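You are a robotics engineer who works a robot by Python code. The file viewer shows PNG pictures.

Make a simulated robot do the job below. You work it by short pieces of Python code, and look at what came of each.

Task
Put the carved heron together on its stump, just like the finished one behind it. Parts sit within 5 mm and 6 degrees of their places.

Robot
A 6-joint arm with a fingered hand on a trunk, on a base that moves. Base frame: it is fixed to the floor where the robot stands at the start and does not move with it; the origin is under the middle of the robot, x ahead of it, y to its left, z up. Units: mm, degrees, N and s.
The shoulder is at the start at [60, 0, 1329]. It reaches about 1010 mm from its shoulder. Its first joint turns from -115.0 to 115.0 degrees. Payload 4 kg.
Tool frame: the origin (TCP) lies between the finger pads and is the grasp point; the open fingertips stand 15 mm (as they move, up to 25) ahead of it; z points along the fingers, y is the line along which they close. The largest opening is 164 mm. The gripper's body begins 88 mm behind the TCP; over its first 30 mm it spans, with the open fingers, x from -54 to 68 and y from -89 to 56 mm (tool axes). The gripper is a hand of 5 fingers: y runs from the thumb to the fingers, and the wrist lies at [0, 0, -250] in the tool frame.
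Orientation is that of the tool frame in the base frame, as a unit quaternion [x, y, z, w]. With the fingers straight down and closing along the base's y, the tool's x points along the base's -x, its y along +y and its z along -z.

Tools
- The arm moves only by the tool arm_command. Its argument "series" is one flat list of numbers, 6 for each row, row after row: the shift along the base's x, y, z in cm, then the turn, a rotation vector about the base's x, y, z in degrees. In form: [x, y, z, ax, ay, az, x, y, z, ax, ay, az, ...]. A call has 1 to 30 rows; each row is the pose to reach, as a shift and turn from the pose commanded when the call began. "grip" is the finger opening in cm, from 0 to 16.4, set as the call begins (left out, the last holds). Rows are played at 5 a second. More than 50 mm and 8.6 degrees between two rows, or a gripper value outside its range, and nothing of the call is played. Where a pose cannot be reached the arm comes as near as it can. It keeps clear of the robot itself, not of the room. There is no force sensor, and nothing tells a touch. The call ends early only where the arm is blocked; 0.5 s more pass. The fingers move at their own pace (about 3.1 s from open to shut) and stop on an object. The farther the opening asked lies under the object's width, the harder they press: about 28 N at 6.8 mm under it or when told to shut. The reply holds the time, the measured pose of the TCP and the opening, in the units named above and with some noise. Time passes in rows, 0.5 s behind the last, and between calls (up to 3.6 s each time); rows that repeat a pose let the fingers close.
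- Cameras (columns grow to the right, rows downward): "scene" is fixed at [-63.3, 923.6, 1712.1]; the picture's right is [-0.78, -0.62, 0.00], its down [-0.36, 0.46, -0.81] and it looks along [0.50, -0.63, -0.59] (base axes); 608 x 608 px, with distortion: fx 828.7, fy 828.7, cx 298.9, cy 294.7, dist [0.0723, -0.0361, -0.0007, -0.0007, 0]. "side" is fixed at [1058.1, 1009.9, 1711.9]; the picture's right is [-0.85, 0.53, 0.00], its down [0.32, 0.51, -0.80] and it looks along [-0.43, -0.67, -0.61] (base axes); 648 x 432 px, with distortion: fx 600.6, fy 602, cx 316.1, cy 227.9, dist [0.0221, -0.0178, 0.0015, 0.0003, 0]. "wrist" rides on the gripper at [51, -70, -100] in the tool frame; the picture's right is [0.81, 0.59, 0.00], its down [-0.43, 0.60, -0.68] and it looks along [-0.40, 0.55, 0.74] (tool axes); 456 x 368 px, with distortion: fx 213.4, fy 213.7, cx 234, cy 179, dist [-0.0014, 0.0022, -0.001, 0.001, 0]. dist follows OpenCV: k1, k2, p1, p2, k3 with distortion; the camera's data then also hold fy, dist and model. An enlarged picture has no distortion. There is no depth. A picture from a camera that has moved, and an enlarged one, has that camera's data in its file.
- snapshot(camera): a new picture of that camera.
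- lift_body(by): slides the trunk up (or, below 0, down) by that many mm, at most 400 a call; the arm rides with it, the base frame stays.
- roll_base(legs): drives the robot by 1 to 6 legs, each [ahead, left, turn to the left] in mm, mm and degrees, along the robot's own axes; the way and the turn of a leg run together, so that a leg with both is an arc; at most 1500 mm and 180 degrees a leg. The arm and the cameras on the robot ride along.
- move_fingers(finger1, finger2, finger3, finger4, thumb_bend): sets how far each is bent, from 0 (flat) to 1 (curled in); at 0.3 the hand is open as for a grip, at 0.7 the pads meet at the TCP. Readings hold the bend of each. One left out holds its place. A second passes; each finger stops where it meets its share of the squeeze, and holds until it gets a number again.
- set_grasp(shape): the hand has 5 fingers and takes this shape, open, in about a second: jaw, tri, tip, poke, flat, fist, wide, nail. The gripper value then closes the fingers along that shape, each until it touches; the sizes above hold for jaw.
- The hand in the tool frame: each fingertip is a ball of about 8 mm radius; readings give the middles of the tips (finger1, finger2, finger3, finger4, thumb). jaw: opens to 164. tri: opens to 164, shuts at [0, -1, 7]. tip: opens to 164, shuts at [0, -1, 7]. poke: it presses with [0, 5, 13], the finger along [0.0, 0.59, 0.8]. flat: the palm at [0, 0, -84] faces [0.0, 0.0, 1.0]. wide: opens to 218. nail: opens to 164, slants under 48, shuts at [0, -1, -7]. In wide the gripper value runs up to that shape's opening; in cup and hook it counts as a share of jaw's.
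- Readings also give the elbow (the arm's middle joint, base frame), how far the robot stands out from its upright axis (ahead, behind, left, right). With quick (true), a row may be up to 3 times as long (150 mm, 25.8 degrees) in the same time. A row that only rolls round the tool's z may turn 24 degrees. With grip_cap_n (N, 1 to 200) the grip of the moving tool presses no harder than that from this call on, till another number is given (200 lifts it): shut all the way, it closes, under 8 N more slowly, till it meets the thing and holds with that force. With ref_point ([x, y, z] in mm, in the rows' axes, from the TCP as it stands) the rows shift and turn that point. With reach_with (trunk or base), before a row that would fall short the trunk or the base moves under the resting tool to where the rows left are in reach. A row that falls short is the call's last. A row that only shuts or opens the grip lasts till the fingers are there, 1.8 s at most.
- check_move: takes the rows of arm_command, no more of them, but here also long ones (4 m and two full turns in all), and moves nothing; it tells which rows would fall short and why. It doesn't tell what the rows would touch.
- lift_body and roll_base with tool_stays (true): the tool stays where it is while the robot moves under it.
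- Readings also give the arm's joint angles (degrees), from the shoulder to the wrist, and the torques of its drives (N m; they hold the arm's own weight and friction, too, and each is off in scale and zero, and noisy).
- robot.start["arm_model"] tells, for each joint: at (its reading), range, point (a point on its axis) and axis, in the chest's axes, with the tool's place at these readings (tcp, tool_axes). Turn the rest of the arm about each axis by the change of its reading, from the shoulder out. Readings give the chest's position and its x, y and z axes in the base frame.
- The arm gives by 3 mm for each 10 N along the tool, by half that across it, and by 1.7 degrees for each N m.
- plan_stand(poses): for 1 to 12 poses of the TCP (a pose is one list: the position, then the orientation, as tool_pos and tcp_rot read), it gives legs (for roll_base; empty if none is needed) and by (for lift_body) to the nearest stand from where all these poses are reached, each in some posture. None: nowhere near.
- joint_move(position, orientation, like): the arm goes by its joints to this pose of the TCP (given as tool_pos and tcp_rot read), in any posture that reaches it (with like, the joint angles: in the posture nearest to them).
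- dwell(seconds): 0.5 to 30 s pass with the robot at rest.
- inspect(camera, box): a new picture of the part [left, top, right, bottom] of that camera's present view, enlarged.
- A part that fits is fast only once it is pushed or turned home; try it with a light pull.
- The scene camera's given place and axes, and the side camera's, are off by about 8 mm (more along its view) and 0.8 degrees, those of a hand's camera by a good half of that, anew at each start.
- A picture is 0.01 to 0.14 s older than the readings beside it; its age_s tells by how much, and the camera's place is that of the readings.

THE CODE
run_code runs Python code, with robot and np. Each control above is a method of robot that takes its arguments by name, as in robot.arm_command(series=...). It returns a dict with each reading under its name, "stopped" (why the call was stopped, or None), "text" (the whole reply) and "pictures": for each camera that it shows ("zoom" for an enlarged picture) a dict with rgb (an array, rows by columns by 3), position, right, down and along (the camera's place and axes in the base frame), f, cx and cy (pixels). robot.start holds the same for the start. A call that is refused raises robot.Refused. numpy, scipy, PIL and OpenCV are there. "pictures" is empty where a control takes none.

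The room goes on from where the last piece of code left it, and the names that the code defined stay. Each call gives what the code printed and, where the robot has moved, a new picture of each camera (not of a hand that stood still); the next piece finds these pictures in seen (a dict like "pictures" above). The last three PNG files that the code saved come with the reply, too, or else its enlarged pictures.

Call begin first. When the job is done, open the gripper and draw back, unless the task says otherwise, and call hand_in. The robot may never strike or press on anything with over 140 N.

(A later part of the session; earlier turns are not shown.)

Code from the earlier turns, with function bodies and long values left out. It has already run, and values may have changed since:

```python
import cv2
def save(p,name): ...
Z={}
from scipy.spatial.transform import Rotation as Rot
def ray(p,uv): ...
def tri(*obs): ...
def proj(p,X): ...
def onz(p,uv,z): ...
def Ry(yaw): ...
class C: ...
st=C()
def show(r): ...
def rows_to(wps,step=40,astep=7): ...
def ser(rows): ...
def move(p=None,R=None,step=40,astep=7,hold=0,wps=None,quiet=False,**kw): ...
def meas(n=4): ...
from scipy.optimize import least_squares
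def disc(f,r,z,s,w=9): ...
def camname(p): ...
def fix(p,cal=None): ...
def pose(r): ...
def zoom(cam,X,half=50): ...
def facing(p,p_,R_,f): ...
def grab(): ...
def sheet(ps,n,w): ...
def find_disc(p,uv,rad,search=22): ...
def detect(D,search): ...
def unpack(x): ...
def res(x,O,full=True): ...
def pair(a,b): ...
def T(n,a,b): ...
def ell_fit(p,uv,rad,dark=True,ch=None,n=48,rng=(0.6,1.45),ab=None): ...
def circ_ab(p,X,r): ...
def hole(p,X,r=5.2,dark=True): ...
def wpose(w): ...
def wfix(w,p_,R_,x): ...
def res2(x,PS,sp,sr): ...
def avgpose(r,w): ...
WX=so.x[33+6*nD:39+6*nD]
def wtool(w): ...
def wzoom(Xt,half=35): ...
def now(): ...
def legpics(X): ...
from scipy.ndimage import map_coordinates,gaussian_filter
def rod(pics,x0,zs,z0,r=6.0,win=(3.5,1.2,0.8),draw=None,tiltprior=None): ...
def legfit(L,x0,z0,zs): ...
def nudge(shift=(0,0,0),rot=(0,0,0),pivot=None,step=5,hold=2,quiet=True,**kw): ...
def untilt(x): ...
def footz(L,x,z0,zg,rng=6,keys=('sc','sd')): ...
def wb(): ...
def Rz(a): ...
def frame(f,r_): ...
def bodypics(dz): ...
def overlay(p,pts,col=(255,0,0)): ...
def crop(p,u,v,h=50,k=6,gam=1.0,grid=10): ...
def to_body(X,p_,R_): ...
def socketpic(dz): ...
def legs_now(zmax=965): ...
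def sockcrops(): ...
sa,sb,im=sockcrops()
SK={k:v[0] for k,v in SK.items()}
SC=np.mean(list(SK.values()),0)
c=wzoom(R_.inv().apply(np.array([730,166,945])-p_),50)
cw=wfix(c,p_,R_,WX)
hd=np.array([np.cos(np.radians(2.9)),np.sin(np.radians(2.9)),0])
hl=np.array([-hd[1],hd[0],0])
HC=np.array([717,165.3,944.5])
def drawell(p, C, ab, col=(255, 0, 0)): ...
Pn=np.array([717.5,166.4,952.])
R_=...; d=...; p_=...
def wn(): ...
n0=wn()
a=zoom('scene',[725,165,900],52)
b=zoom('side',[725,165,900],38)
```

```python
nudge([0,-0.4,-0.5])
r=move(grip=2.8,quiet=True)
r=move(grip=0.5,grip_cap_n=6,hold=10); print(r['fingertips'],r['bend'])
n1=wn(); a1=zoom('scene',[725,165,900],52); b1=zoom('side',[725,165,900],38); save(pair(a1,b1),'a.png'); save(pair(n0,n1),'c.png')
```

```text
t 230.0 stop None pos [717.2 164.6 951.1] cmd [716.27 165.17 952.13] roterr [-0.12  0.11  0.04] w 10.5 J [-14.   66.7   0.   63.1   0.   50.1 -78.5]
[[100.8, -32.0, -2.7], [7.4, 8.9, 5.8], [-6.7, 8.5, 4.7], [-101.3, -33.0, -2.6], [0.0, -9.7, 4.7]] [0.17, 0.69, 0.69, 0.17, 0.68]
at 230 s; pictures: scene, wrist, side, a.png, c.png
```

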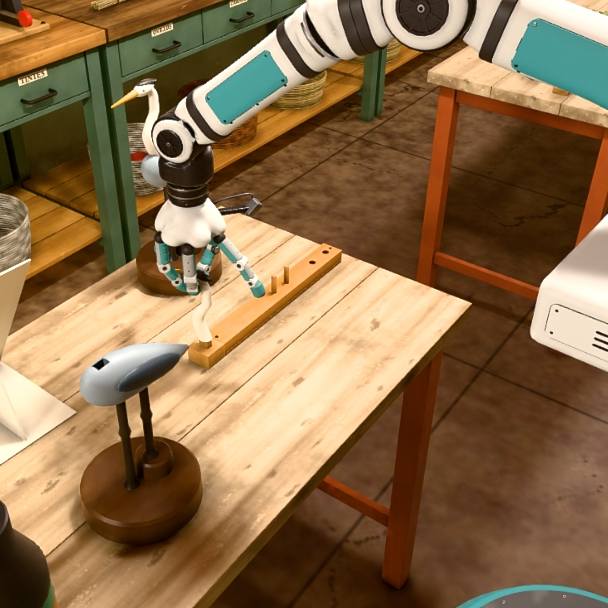

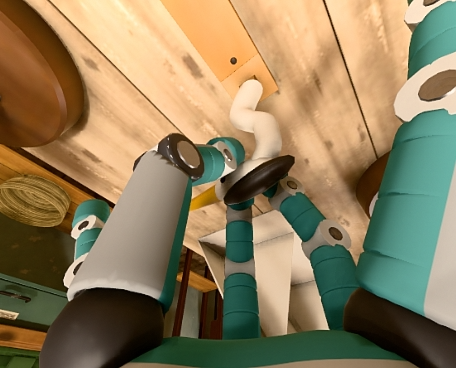

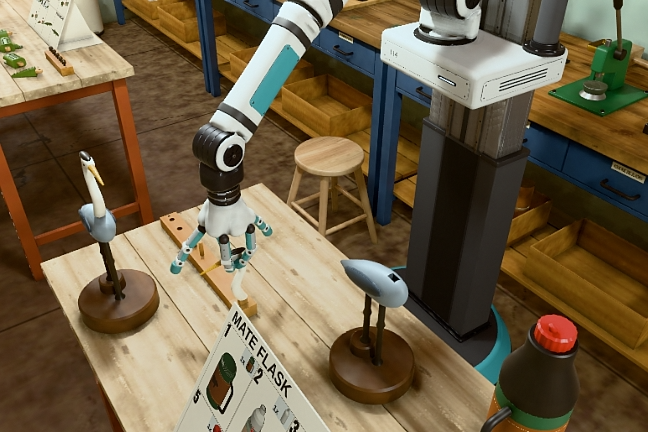

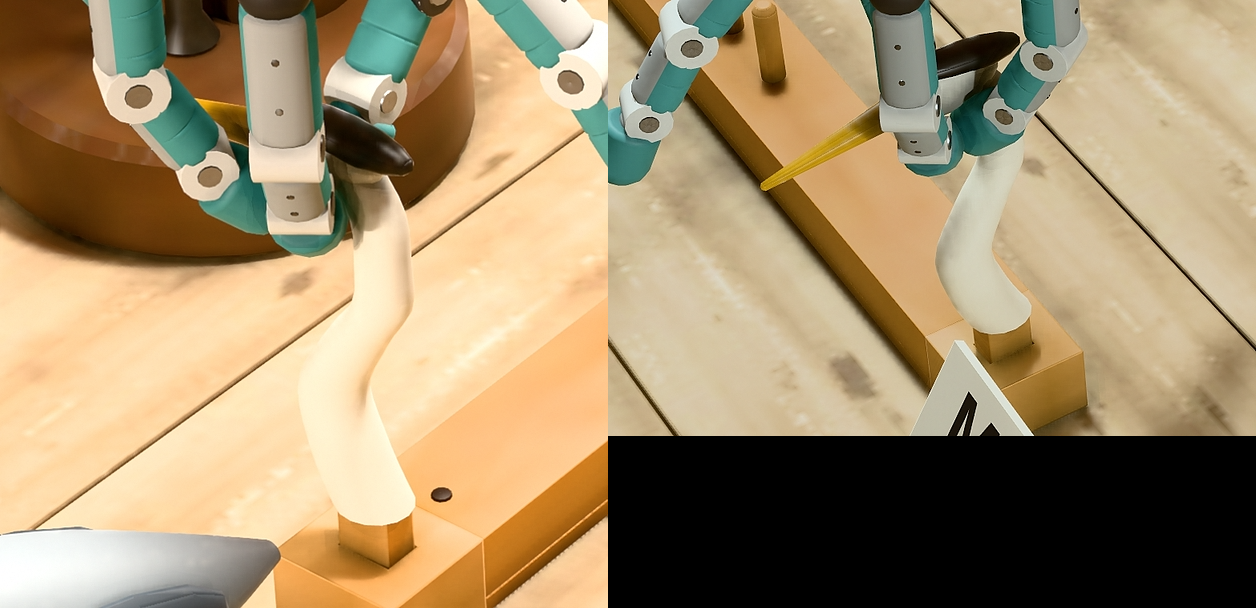

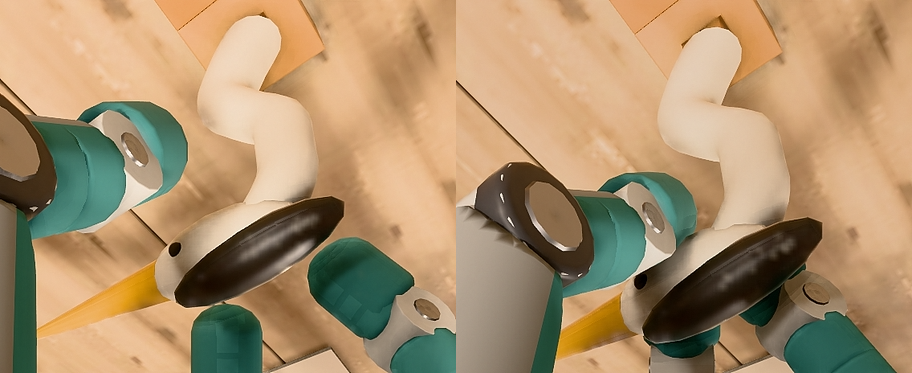

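```python
nudge([0.5,0,-9],step=1.5)
a2=zoom('scene',[725,165,900],52)
r=move(grip=2.0,hold=4,quiet=True); r=move(grip=4.5,hold=4)
a3=zoom('scene',[725,165,900],52); b3=zoom('side',[725,165,900],38); save(pair(a2,a3),'a.png')
hd=np.array([np.cos(np.radians(2.6)),np.sin(np.radians(2.6)),0]); hl=np.array([-hd[1],hd[0],0]); NB=np.array([788.64,168.71,0])
def onplane(p,uv,off=0):
    o,d=ray(p,uv); return o+d*((NB+hl*off-o)@hl)/(d@hl)
p=fix(Z['sc_neck']); im=p['rgb'].astype(int)
for v,l,r_ in [(170,346,402),(200,356,413),(240,358,416),(270,356,417),(300,331,406),(330,314,389),(360,310,382),(400,318,398),(440,334,415),(470,346,428)]:
    X=onplane(p,((l+r_)/2,v)); print('scene',X,(r_-l)/p['f']*((X-p['position'])@p['along']))
p=fix(Z['sd_neck'])
for v,l,r_ in [(80,977,1023),(100,979,1027),(125,981,1027),(150,970,1020),(180,955,1006),(210,943,997),(240,942,1004),(270,957,1034)]:
    X=onplane(p,((l+r_)/2-608,v)); print('side',X,(r_-l)/p['f']*((X-p['position'])@p['along']))
```

```text
t 235.1 stop None pos [717.6 165.5 944.3] cmd [716.77 165.17 943.13] roterr [-0.12  0.11  0.04] w 45.8 J [-14.1  67.6   0.   62.6   0.   49.7 -78.5]
scene [700.43 164.7  934.83] 15.080173173318506
scene [697.29 164.56 926.22] 15.391524523032723
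scene [697.28 164.56 912.8 ] 15.755227077127104
scene [698.15 164.6  902.24] 16.65278558360172
scene [705.53 164.94 888.64] 20.6505329288869
scene [712.66 165.26 874.97] 20.825105755385426
scene [715.53 165.39 863.11] 20.11473886504439
scene [712.   165.23 850.55] 22.443808179295853
scene [706.72 164.99 838.7 ] 22.79910237594877
scene [702.7  164.81 829.79] 23.137050024428177
side [697.56 164.57 924.52] 16.15268977851095
side [697.16 164.56 915.  ] 16.938535830275555
side [697.72 164.58 903.52] 16.32297131637828
side [702.18 164.78 893.92] 17.7976492292884
side [709.   165.09 883.07] 18.205121158246175
side [714.31 165.33 871.33] 19.350005710203718
side [714.41 165.34 856.64] 22.377332041636937
side [706.8  164.99 837.46] 28.131366658489135
at 235 s; pictures: scene, wrist, side, a.png
```

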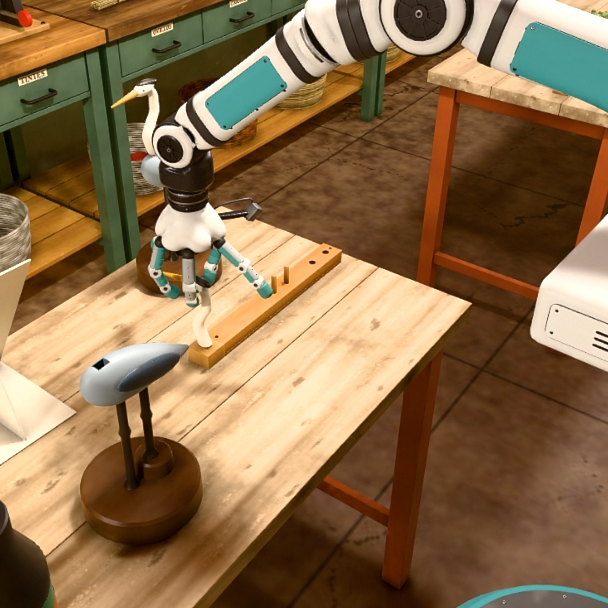

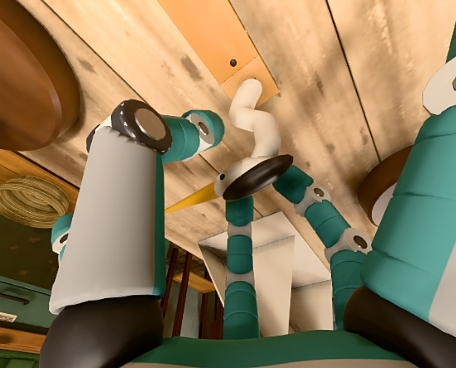

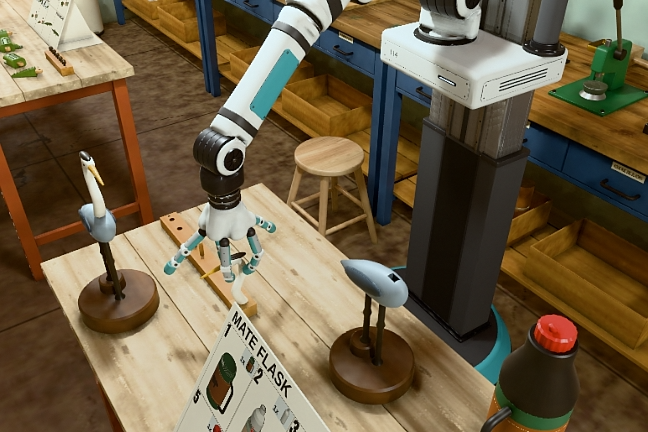

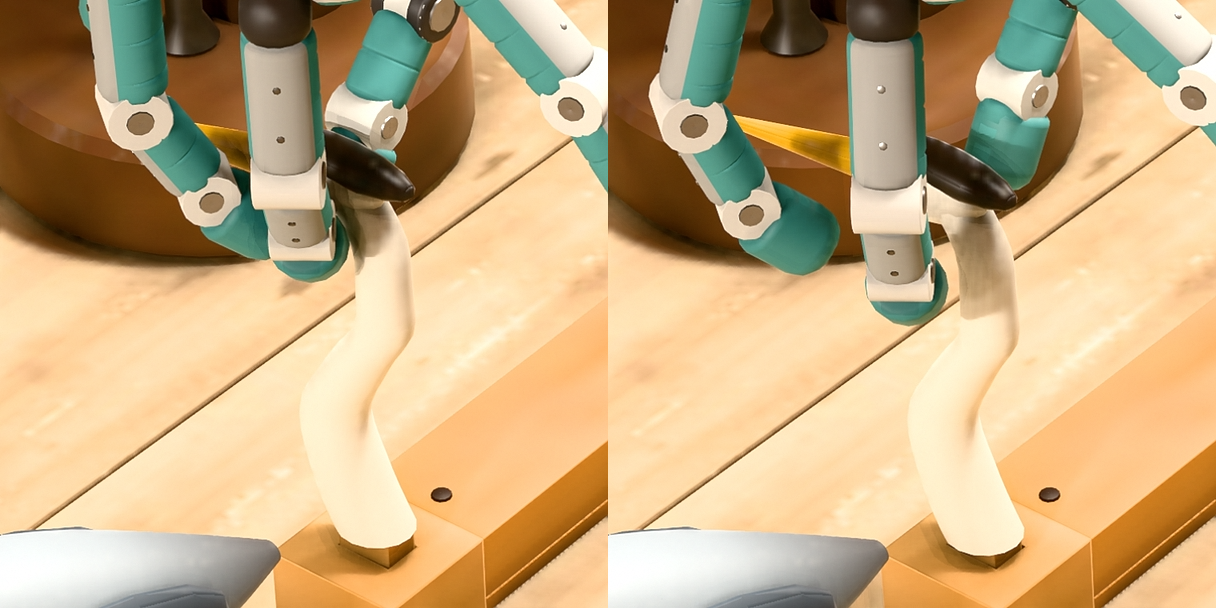

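```python
Pn=np.array([696.8,164.3,921.])
move([696,164,943],step=8,quiet=True)
move(Pn+[-0.5,-0.5,0],step=6,hold=3)
for i in range(3):
    p_,R_=now(); d=Pn-p_; print(d)
    if np.abs(d).max()<0.8 or i==2: break
    nudge(d*0.6)
n0=wzoom([0,0,20],80); nref=now(); a=zoom('scene',[725,165,900],52); b=zoom('side',[725,165,900],38); save(pair(a,b),'a.png')
save(dict(rgb=cv2.drawMarker(n0['rgb'].copy(),tuple(int(t) for t in proj(wtool(n0),[0,0,6])[0]),(255,0,0),0,9,1)),'c.png')
```

```text
t 237.6 stop None pos [695.4 164.4 919. ] cmd [696.3 163.8 921. ] roterr [-0.12  0.11  0.04] w 45.8 J [-14.5  67.2   0.   67.7   0.   45.1 -78.1]
[ 0.78 -1.34  1.64]
[1.21 0.55 0.41]
[-0.14  0.58 -1.1 ]
at 239 s; pictures: scene, wrist, side, a.png, c.png
```

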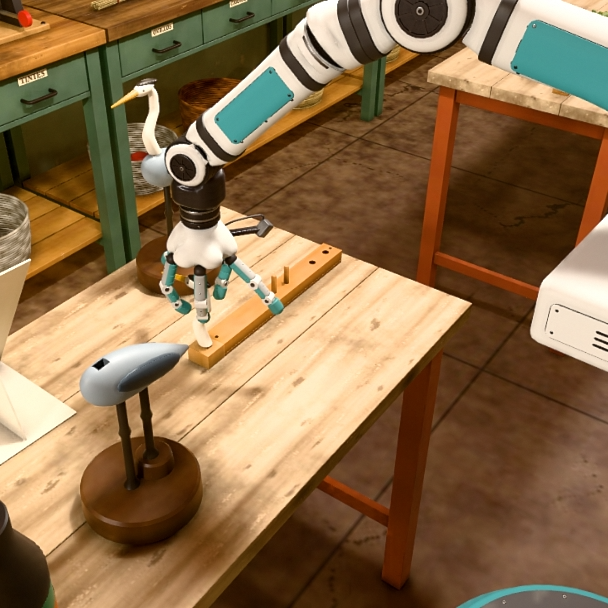

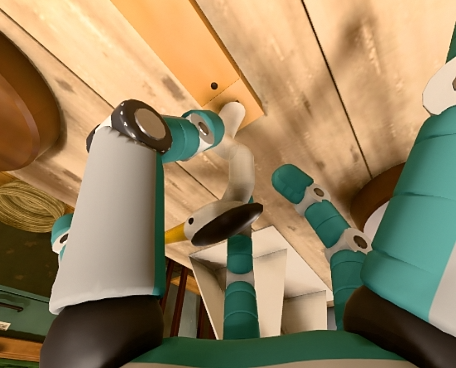

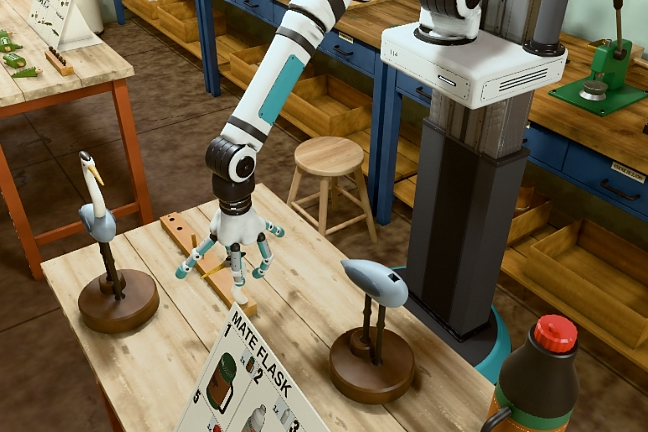

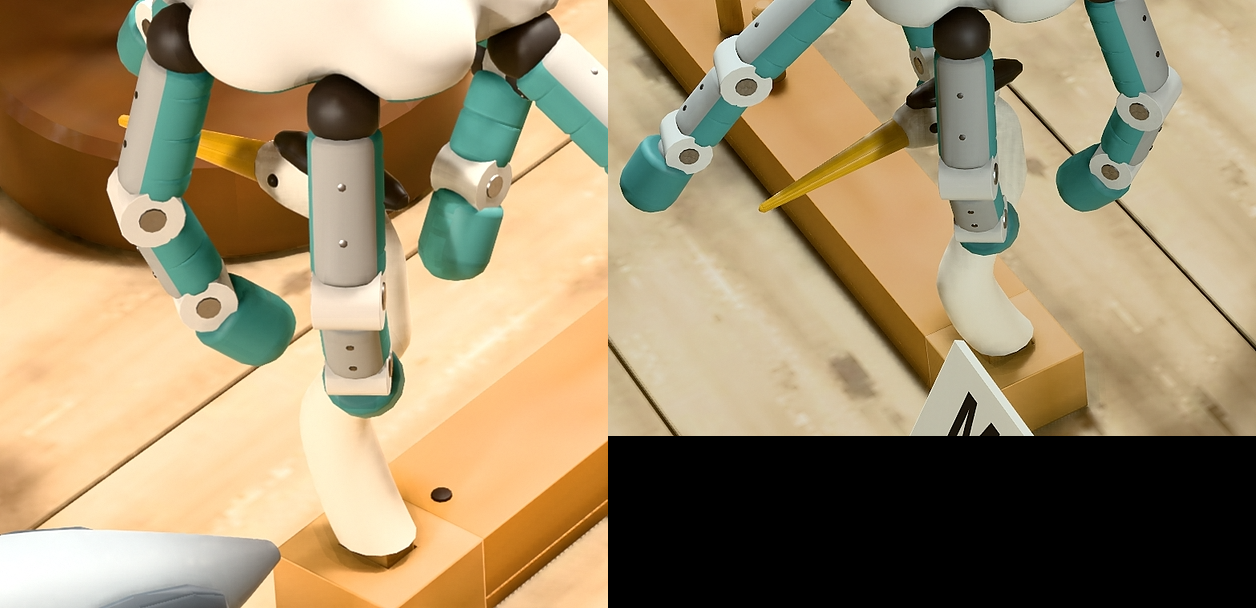

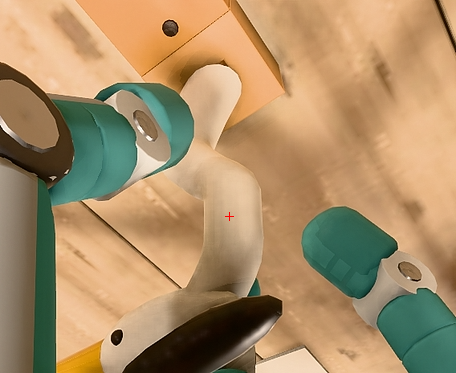

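```python
nudge([-0.5,0.4,-0.5])
r=move(grip=2.5,quiet=True)
r=move(grip=0.2,grip_cap_n=6,hold=10); print(r['fingertips'],r['bend'])
n1=wzoom([0,0,20],80); a1=zoom('scene',[725,165,900],52); b1=zoom('side',[725,165,900],38); save(pair(a1,b1),'a.png'); save(pair(n0,n1),'c.png')
```

```text
t 243.8 stop None pos [696.8 164.7 919.6] cmd [696.99 163.73 921.73] roterr [-0.12  0.11  0.04] w 9.7 J [-14.4  67.2   0.   67.5   0.   45.2 -78.1]
[[98.8, -32.0, 0.9], [8.4, 11.0, 6.4], [-8.1, 9.9, 6.5], [-97.0, -30.7, 0.8], [-0.2, -13.5, 7.1]] [0.17, 0.67, 0.68, 0.2, 0.67]
at 244 s; pictures: scene, wrist, side, a.png, c.png
```

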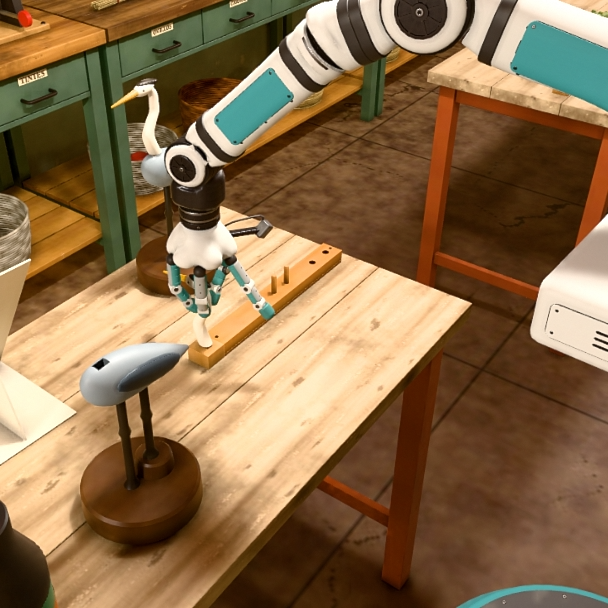

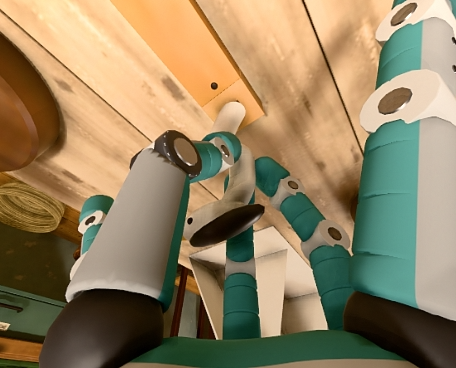

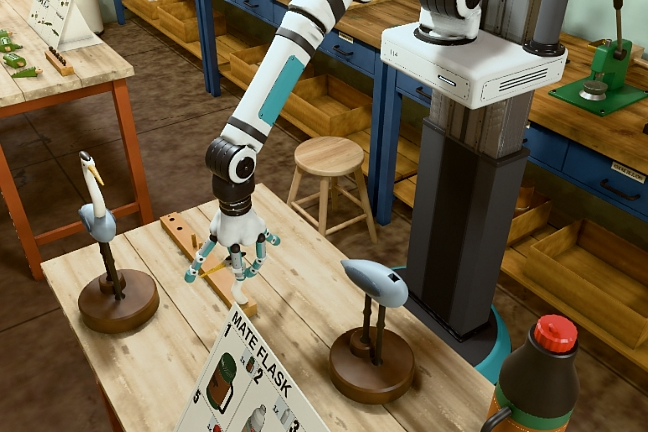

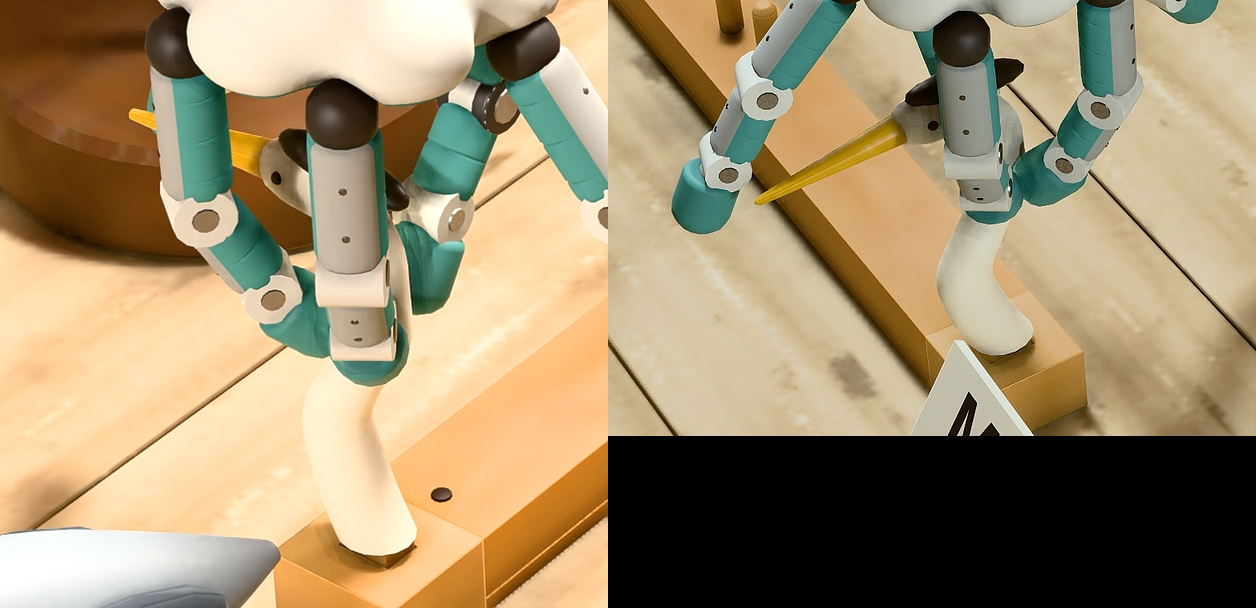

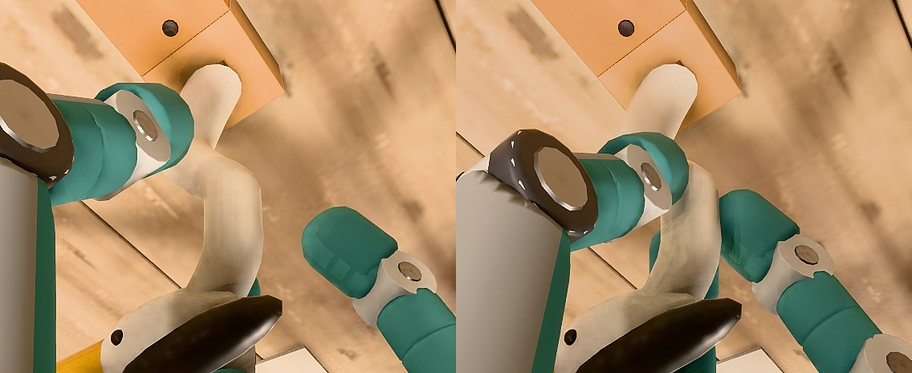

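```python
r=move(grip=0.0,grip_cap_n=20,hold=5); print(r['fingertips'],r['bend'])
n2=wzoom([0,0,20],80)
move(st.p+[0,0,14],step=2.5,quiet=True)
r=move(st.p+[0,0,36],step=5,hold=2); print(r['fingertips'],r['joint torques'])
n3=wzoom([0,0,20],80); NL=dict(sc=zoom('scene',[725,165,915],56),sd=zoom('side',[725,165,915],42),pose=now()); save(pair(NL['sc'],NL['sd']),'a.png'); save(pair(n2,n3),'c.png')
```

```text
t 245.2 stop None pos [696.7 164.7 919.5] cmd [696.99 163.73 921.73] roterr [-0.12  0.11  0.04] w 9.7 J [-14.4  67.2   0.   67.5   0.   45.2 -78.1]
[[94.5, -30.8, 3.8], [8.4, 11.0, 6.4], [-7.5, 9.5, 5.8], [-88.9, -28.7, 4.0], [-0.7, -12.8, 7.2]] [0.22, 0.67, 0.69, 0.27, 0.68]
t 248.9 stop None pos [696.6 163.5 971.3] cmd [696.99 163.73 971.73] roterr [-0.12  0.11  0.04] w 9.8 J [-14.3  61.1   0.   70.8   0.   48.  -78.3]
[[93.1, -29.7, 4.5], [8.4, 11.0, 6.4], [-7.2, 9.9, 5.8], [-88.9, -28.7, 4.0], [0.2, -13.0, 6.2]] [-0.63, -31.75, -1.06, -12.07, 0.12, 0.06, 0.01]
at 249 s; pictures: scene, wrist, side, a.png, c.png
```

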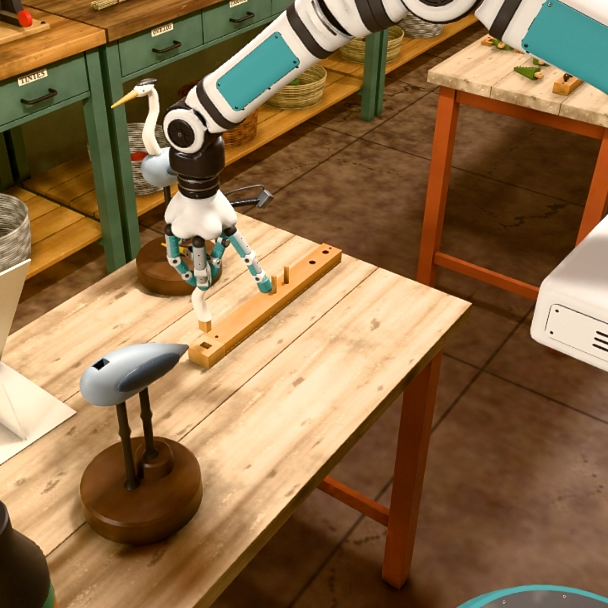

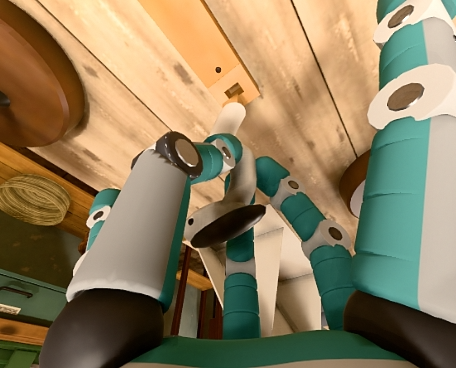

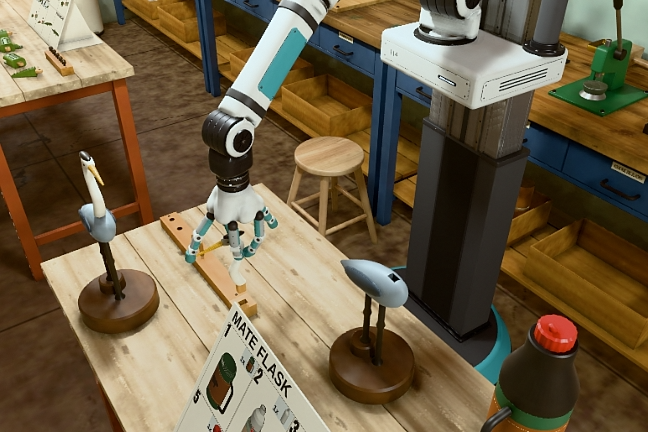

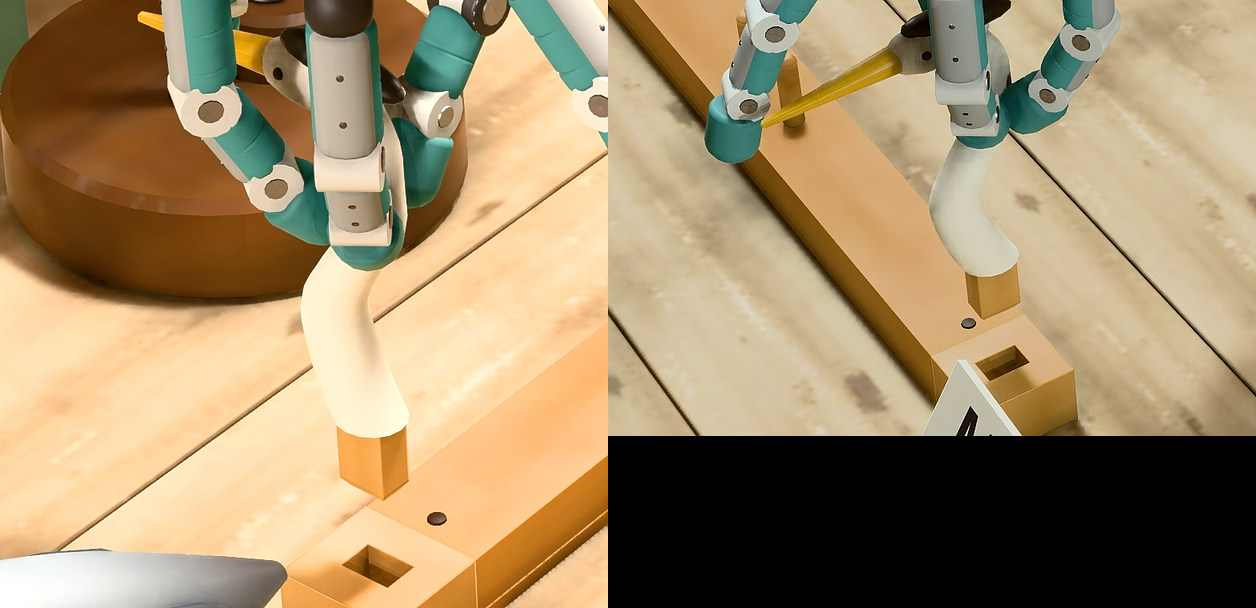

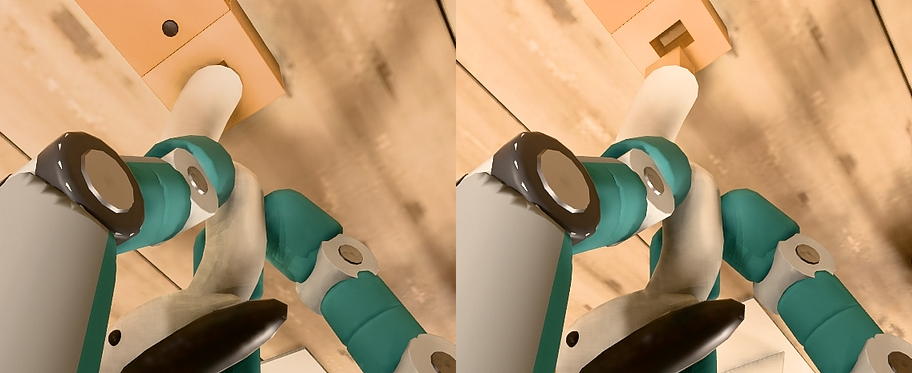

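```python
Ph=np.array([SC[0]+0.2,SC[1]-7,1200.])
w=[([660,170,1205],Ry(2.6)),([600,330,1205],Ry(50)),([Ph[0],Ph[1],1205],Ry(92.5))]
t=robot.check_move(series=ser(w))['text']; print(t)
if 'every row' in t:
    move([690,164,1060],step=20,quiet=True)
    move(wps=w,step=25,astep=5,quiet=True)
    r=move(Ph,step=5,hold=3); print('out of reach' in r['text'],r['fingertips'])
    def neckpics(): return dict(sc=zoom('scene',SC+[0,10,40],51),sd=zoom('side',SC+[0,10,40],36),pose=now())
    NP=neckpics(); save(pair(NP['sc'],NP['sd']),'a.png'); save(pair(n3,wzoom([0,0,20],80)),'c.png')
```

```text
every row is in reach
fingertips at the last pose, as now bent (base frame): [[600.0, 371.0, 1201.0], [556.0, 454.0, 1197.0], [556.0, 469.0, 1198.0], [592.0, 553.0, 1199.0], [579.0, 463.0, 1198.0]]
t 257.8 stop None pos [ 564.8  463.1 1198.8] cmd [ 566.05  462.79 1200.  ] roterr [ 0.08 -0.08 -0.39] w 9.6 J [ -42.3   47.     0.    61.2    0.1   71.5 -140. ]
False [[93.1, -29.7, 4.5], [7.3, 10.8, 7.0], [-7.2, 9.9, 5.8], [-88.9, -28.7, 4.0], [0.5, -11.1, 6.3]]
at 258 s; pictures: scene, wrist, side, a.png, c.png
```

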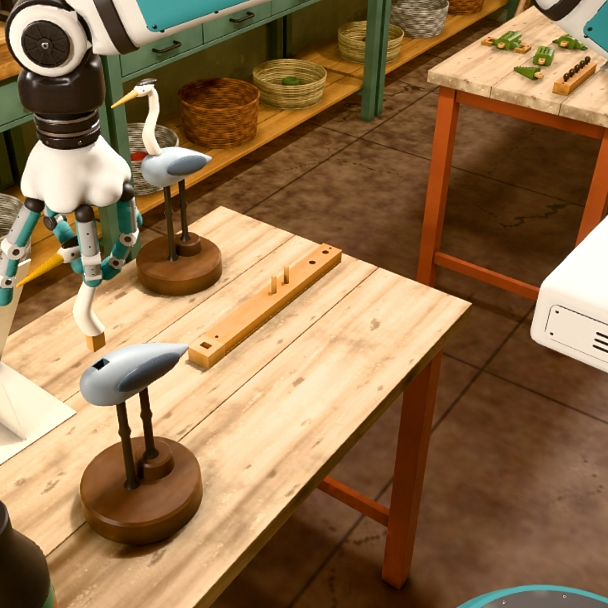

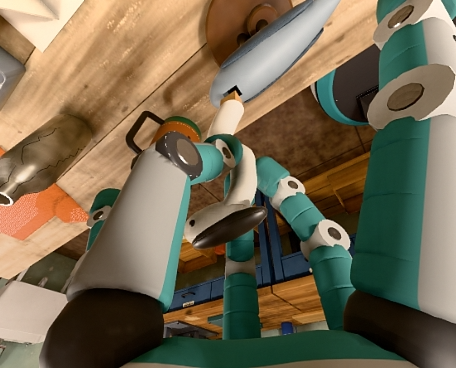

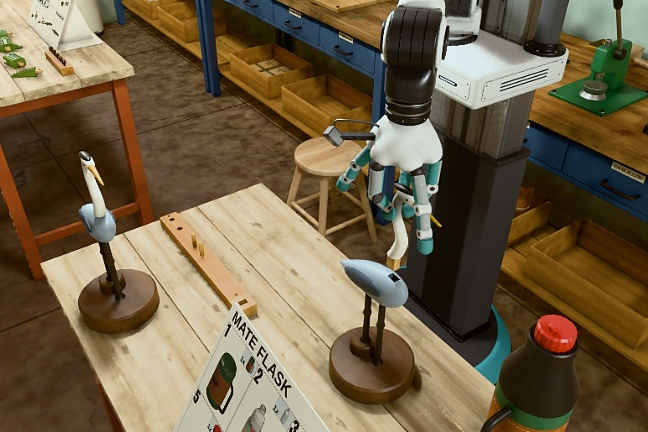

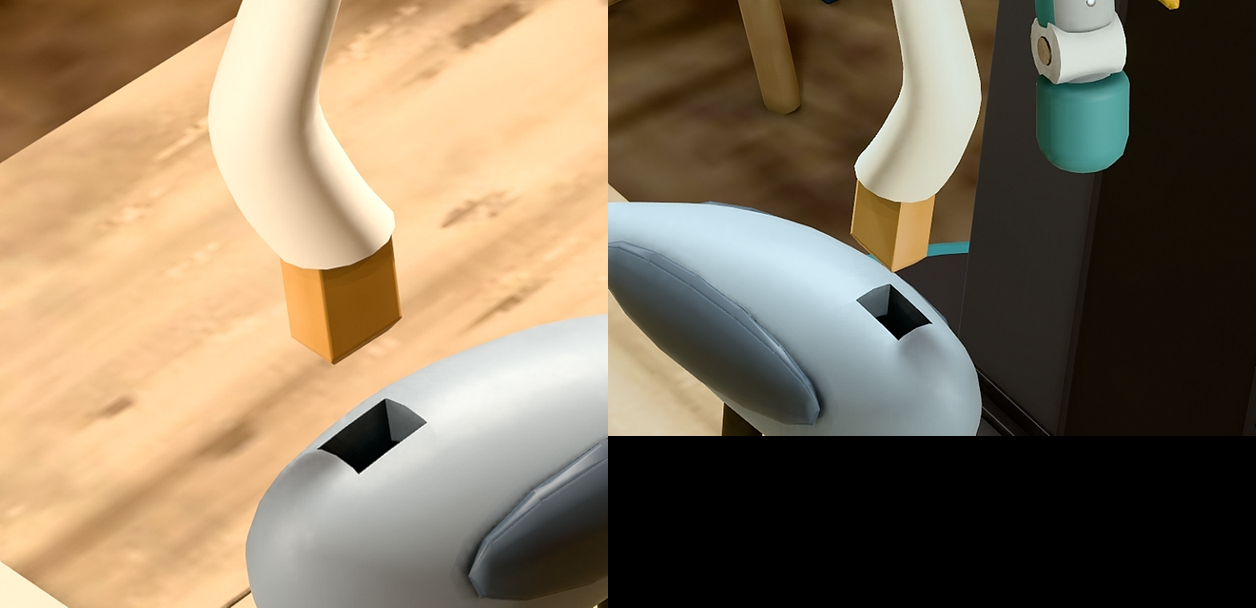

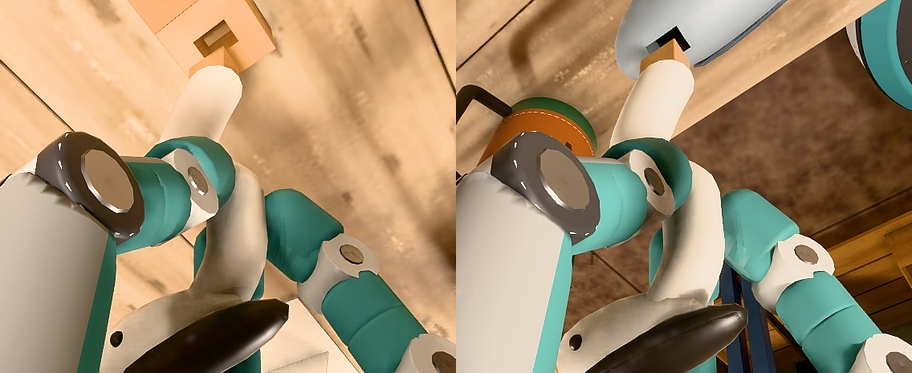

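```python
def boxpts(x,dim):
    R=Rot.from_rotvec([x[3],x[4],0],degrees=True)*Rz(x[5]); a,b=dim
    loc={'s1':[-a,b],'s2':[-a,-b],'s3':[a,-b],'s4':[a,b]}
    return {k:x[:3]+R.apply(v+[0]) for k,v in loc.items()},R.apply([0,0,1])
EDG={'sc':[('s3',None),('s4',None),('s1',None),('s3','s4'),('s4','s1')],'sd':[('s2',None),('s3',None),('s4',None),('s2','s3'),('s3','s4')]}
def boxsamples(x,dim,k,h=(1,13),bottom=True):
    c,up=boxpts(x,dim); out=[]
    for e0,e1 in EDG[k]:
        if e1 is None:
            for t in np.linspace(*h,14): out.append((c[e0]+up*t,up))
        elif bottom:
            for t in np.linspace(.12,.88,14): out.append((c[e0]+(c[e1]-c[e0])*t,c[e1]-c[e0]))
    return out
def boxfit(NP,x0,dim0,fitdim=False,wins=(7,4,2.5,2),**kw):
    x=np.r_[x0,dim0].astype(float); Pp={k:fix(NP[k]) for k in EDG}
    G={k:np.stack([gaussian_filter(Pp[k]['rgb'][:,:,j].astype(float),0.7) for j in range(3)]) for k in EDG}
    for w in wins:
        tg={}
        for k in EDG:
            S_=boxsamples(x[:6],x[6:],k,**kw); X=np.array([s[0] for s in S_]); Dd=np.array([s[1] for s in S_]); u=proj(Pp[k],X); t=proj(Pp[k],X+Dd*0.01)-u; t/=np.linalg.norm(t,axis=1)[:,None]; n=np.stack([-t[:,1],t[:,0]],1)
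            s=np.arange(-w,w+.01,0.1); q=u[:,None]+n[:,None]*s[None,:,None]
            v=np.stack([map_coordinates(g,[q[...,1],q[...,0]],order=3) for g in G[k]]); gr=np.linalg.norm(np.gradient(v,axis=2),axis=0)
            tg[k]=(u+n*s[np.argmax(gr,1)][:,None],n)
        def f(y):
            o=[]
            for k in EDG:
                X=np.array([s[0] for s in boxsamples(y[:6],y[6:],k,**kw)]); o+=list(((proj(Pp[k],X)-tg[k][0])*tg[k][1]).sum(1))
            return np.r_[o,(y[6:]-dim0)*(0.1 if fitdim else 100),(y[2]-x0[2])*0.05]
        so=least_squares(f,x,loss='cauchy',f_scale=0.4); x=so.x
    return x,np.median(np.abs(so.fun))
def boxdraw(NP,x,hh=(60,50)):
    ims=[]
    for k,h,sc in zip(EDG,(75,50),(4,6)):
        p=fix(NP[k]); u=proj(p,np.array([s[0] for s in boxsamples(x[:6],x[6:],k)])); c_=u.mean(0); im=crop(p,*c_,h,sc,0.9,20); x0,y0=int(c_[0]-h),int(c_[1]-h)
        for q in u: cv2.circle(im,(int((q[0]-x0+.5)*sc),int((q[1]-y0+.5)*sc)),1,(0,0,255),-1)
        ims.append(im)
    return np.hstack(ims)
i3=tri((fix(NP['sc']),(291,335)),(fix(NP['sd']),(893-608,271)));i4=tri((fix(NP['sc']),(333,363)),(fix(NP['sd']),(928-608,255))); print(i3,i4)
x0=np.r_[(i3[0]+i4[0])/2-[0,8.5,0],0,0,90]
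xb,e=boxfit(NP,x0,(8.5,5.6),True); print(xb,e,'socket',SC); save(boxdraw(NP,xb),'a.png')
```

```text
(array([ 575.26,  477.9 , 1086.8 ]), array([0.27, 0.27])) (array([ 563.24,  477.73, 1086.31]), array([0.01, 0.01]))
[ 569.63  468.87 1085.57   -0.21   -1.76   89.87    8.74    5.84] 0.2244912573563688 socket [ 565.85  469.79 1061.49]
at 258 s; pictures: a.png
```

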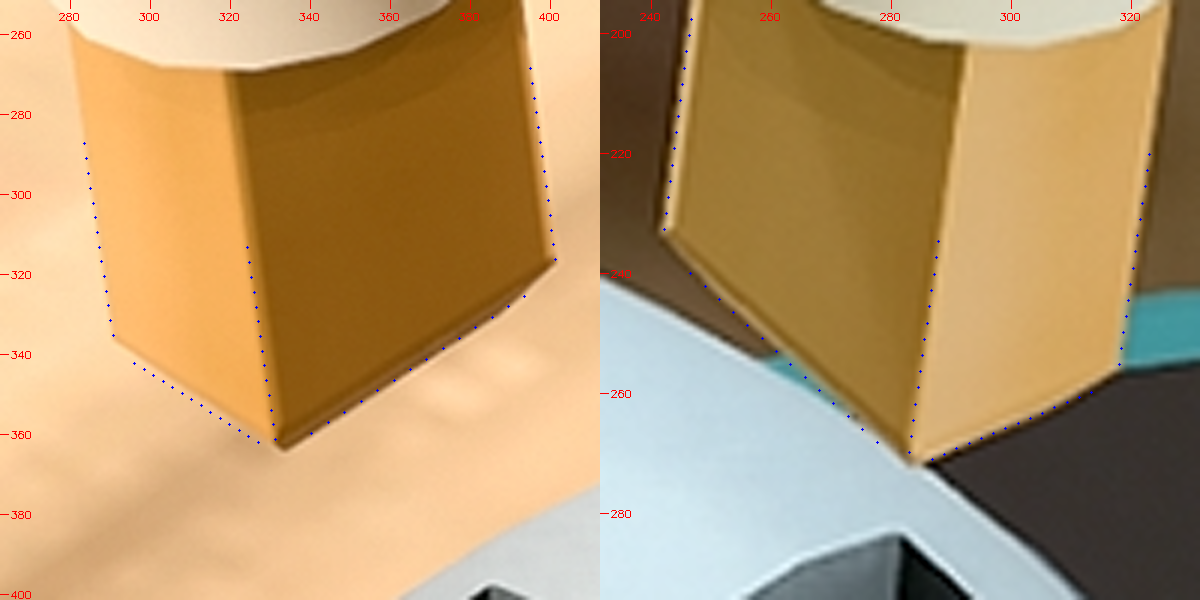

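```python
DIM=(8.72,5.82); YAW=91.6
def neckcorr(xb,dz,g=1.0):
    Rb=Rot.from_rotvec([xb[3],xb[4],0],degrees=True)*Rz(xb[5]); rv=(Rz(YAW)*Rb.inv()).as_rotvec(degrees=True)
    sh=np.r_[SC[:2]-xb[:2],0]*g+[0,0,dz]; nudge(sh,rv*g,xb[:3]); return np.r_[xb[:3]+sh,xb[3:6]+rv*g]
xe=neckcorr(xb,-8)
NP=neckpics(); xb,e=boxfit(NP,xe,DIM,wins=(9,5,3,2)); print(xb,e,'off',xb[:2]-SC[:2]); save(boxdraw(NP,xb),'a.png')
bk=xb[:3]+Rz(YAW).apply([85,0,128]); ba=zoom('scene',bk,51); bb=zoom('side',bk,36); ua,ub=proj(fix(ba),bk)[0],proj(fix(bb),bk)[0]; print(bk,ua,ub)
save(np.hstack([crop(ba,*ua,50,5),crop(bb,*ub,50,5)]),'b.png')
```

```text
[ 565.77  469.29 1078.39   -0.18    0.15   91.57    8.72    5.82] 0.19248361010280934 off [-0.08 -0.5 ]
[ 563.4   554.25 1206.39] [109.27 303.88] [322.59 219.04]
at 259 s; pictures: scene, wrist, side, a.png, b.png
```

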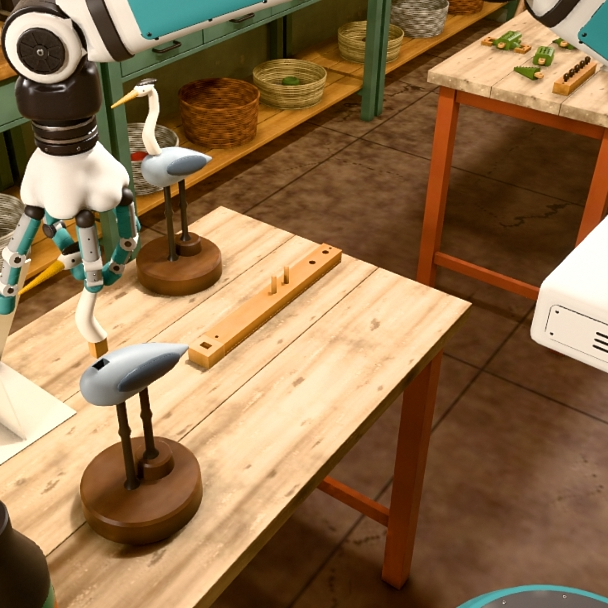

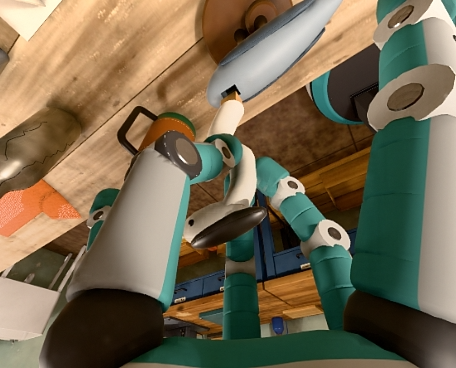

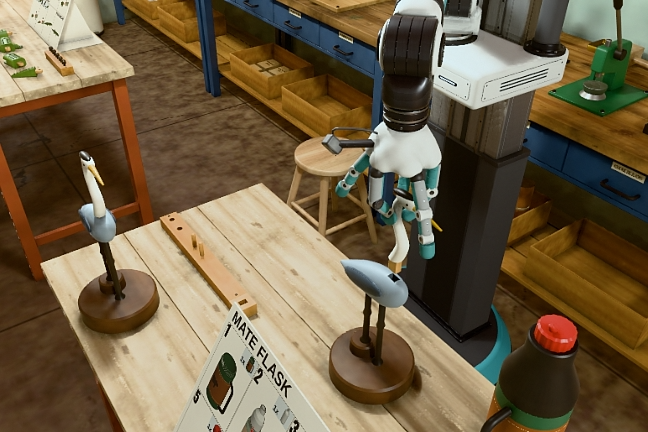

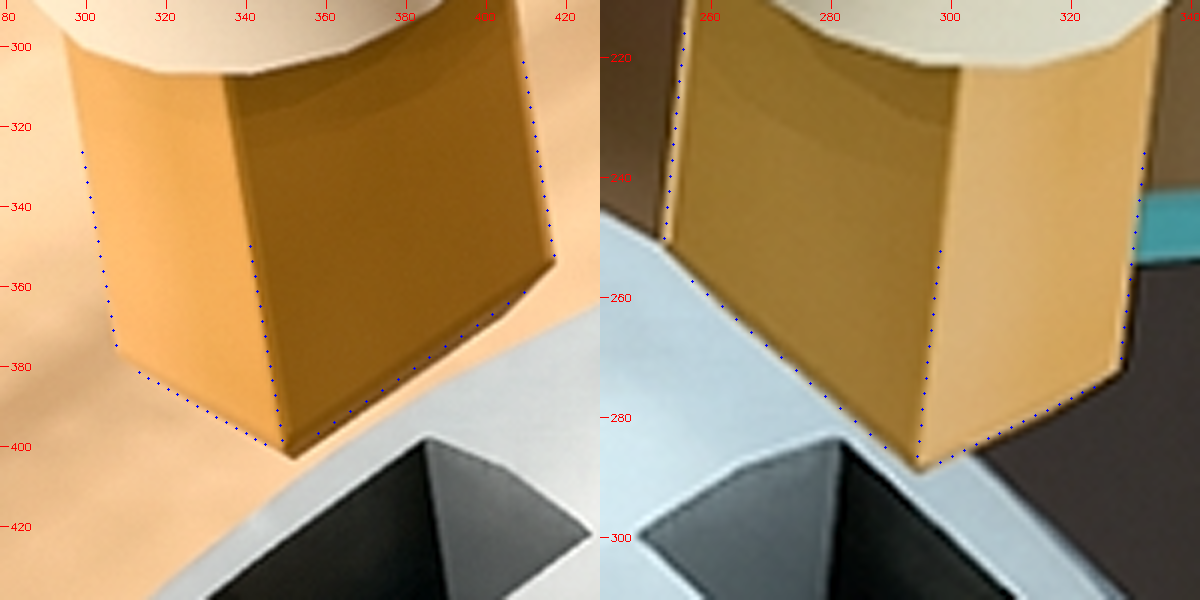

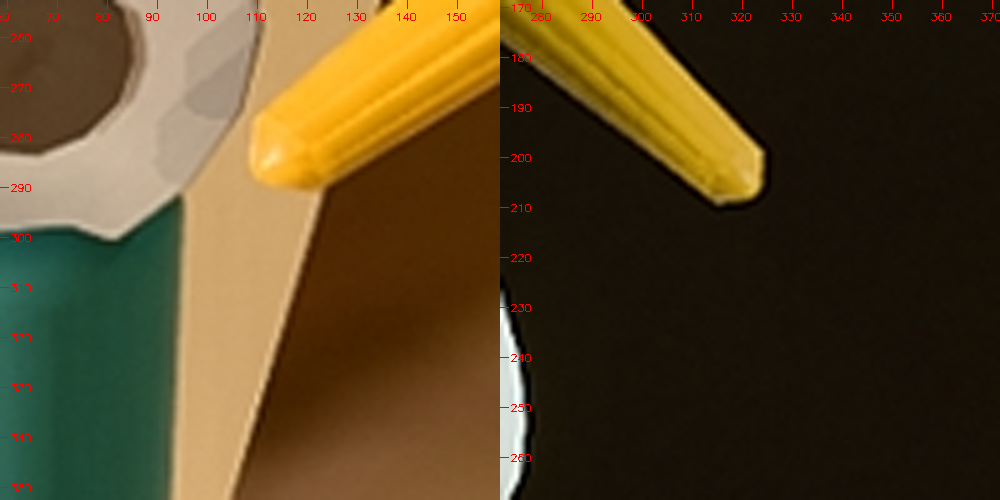

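```python
BK=tri((fix(ba),(114,284)),(fix(bb),(320,204))); print('beak',BK); zfin=st.p[2]-(BK[0][2]-1171.8); print('expected final cmd z',zfin)
nudge([0,0.4,-7],step=2)
NP=neckpics(); xb,e=boxfit(NP,xb[:6]+[0,0.4,-7,0,0,0],DIM,wins=(6,4,3,2)); print(xb,e,'off',xb[:2]-SC[:2])
d=SC[:2]-xb[:2]
if np.abs(d).max()>0.35: nudge([d[0]*.7,d[1]*.7,0])
T0=st.last['joint torques'][1]; print(st.last['joint torques'],legs_now())
for i in range(5):
    r=nudge([0,0,-3],step=1.5); p_,R_=now()
    print('cmd to go',round(st.p[2]-zfin,1),'is',p_,'tq',r['joint torques'],'legs',*legs_now())
    if r['joint torques'][1]-T0>3: break
NP=neckpics(); save(pair(NP['sc'],NP['sd']),'a.png'); save(pair(n3,wzoom([0,0,20],80)),'c.png')
```

```text
beak (array([ 563.35,  552.66, 1209.66]), array([0.02, 0.02]))
expected final cmd z 1154.1728034987764
[ 566.61  469.64 1071.52   -0.16    0.19   91.4     8.72    5.82] 0.19699364334278763 off [ 0.76 -0.15]
[-0.53, -31.52, -1.02, -14.31, 0.22, -0.1, 0.02] (array([0.32, 0.21]), array([-0.18,  0.18]), array([ 0.02, -0.14]))
cmd to go 27.9 is [ 565.73  463.45 1180.87] tq [-0.57, -31.47, -0.84, -14.05, 0.16, -0.09, 0.03] legs [0.31 0.2 ] [-0.19  0.19] [ 0.02 -0.13]
cmd to go 24.9 is [ 566.61  464.08 1177.66] tq [-0.37, -31.06, -0.7, -14.08, 0.07, -0.14, -0.01] legs [0.32 0.2 ] [-0.19  0.19] [ 0.03 -0.12]
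cmd to go 21.9 is [ 565.32  463.94 1175.31] tq [-0.34, -31.65, -1.19, -14.4, 0.18, -0.15, 0.01] legs [ 0.18 -0.07] [-0.29 -0.08] [ 0.03 -0.16]
cmd to go 18.9 is [ 566.65  464.95 1171.66] tq [-0.46, -31.49, -0.7, -13.78, 0.13, -0.12, -0.05] legs [0.46 0.12] [-0.04  0.11] [ 0.06 -0.14]
cmd to go 15.9 is [ 566.71  464.57 1169.51] tq [-0.34, -31.67, -0.79, -13.9, 0.15, -0.09, -0.01] legs [0.22 0.09] [-0.14  0.07] [ 0.05 -0.14]
at 268 s; pictures: scene, wrist, side, a.png, c.png
```

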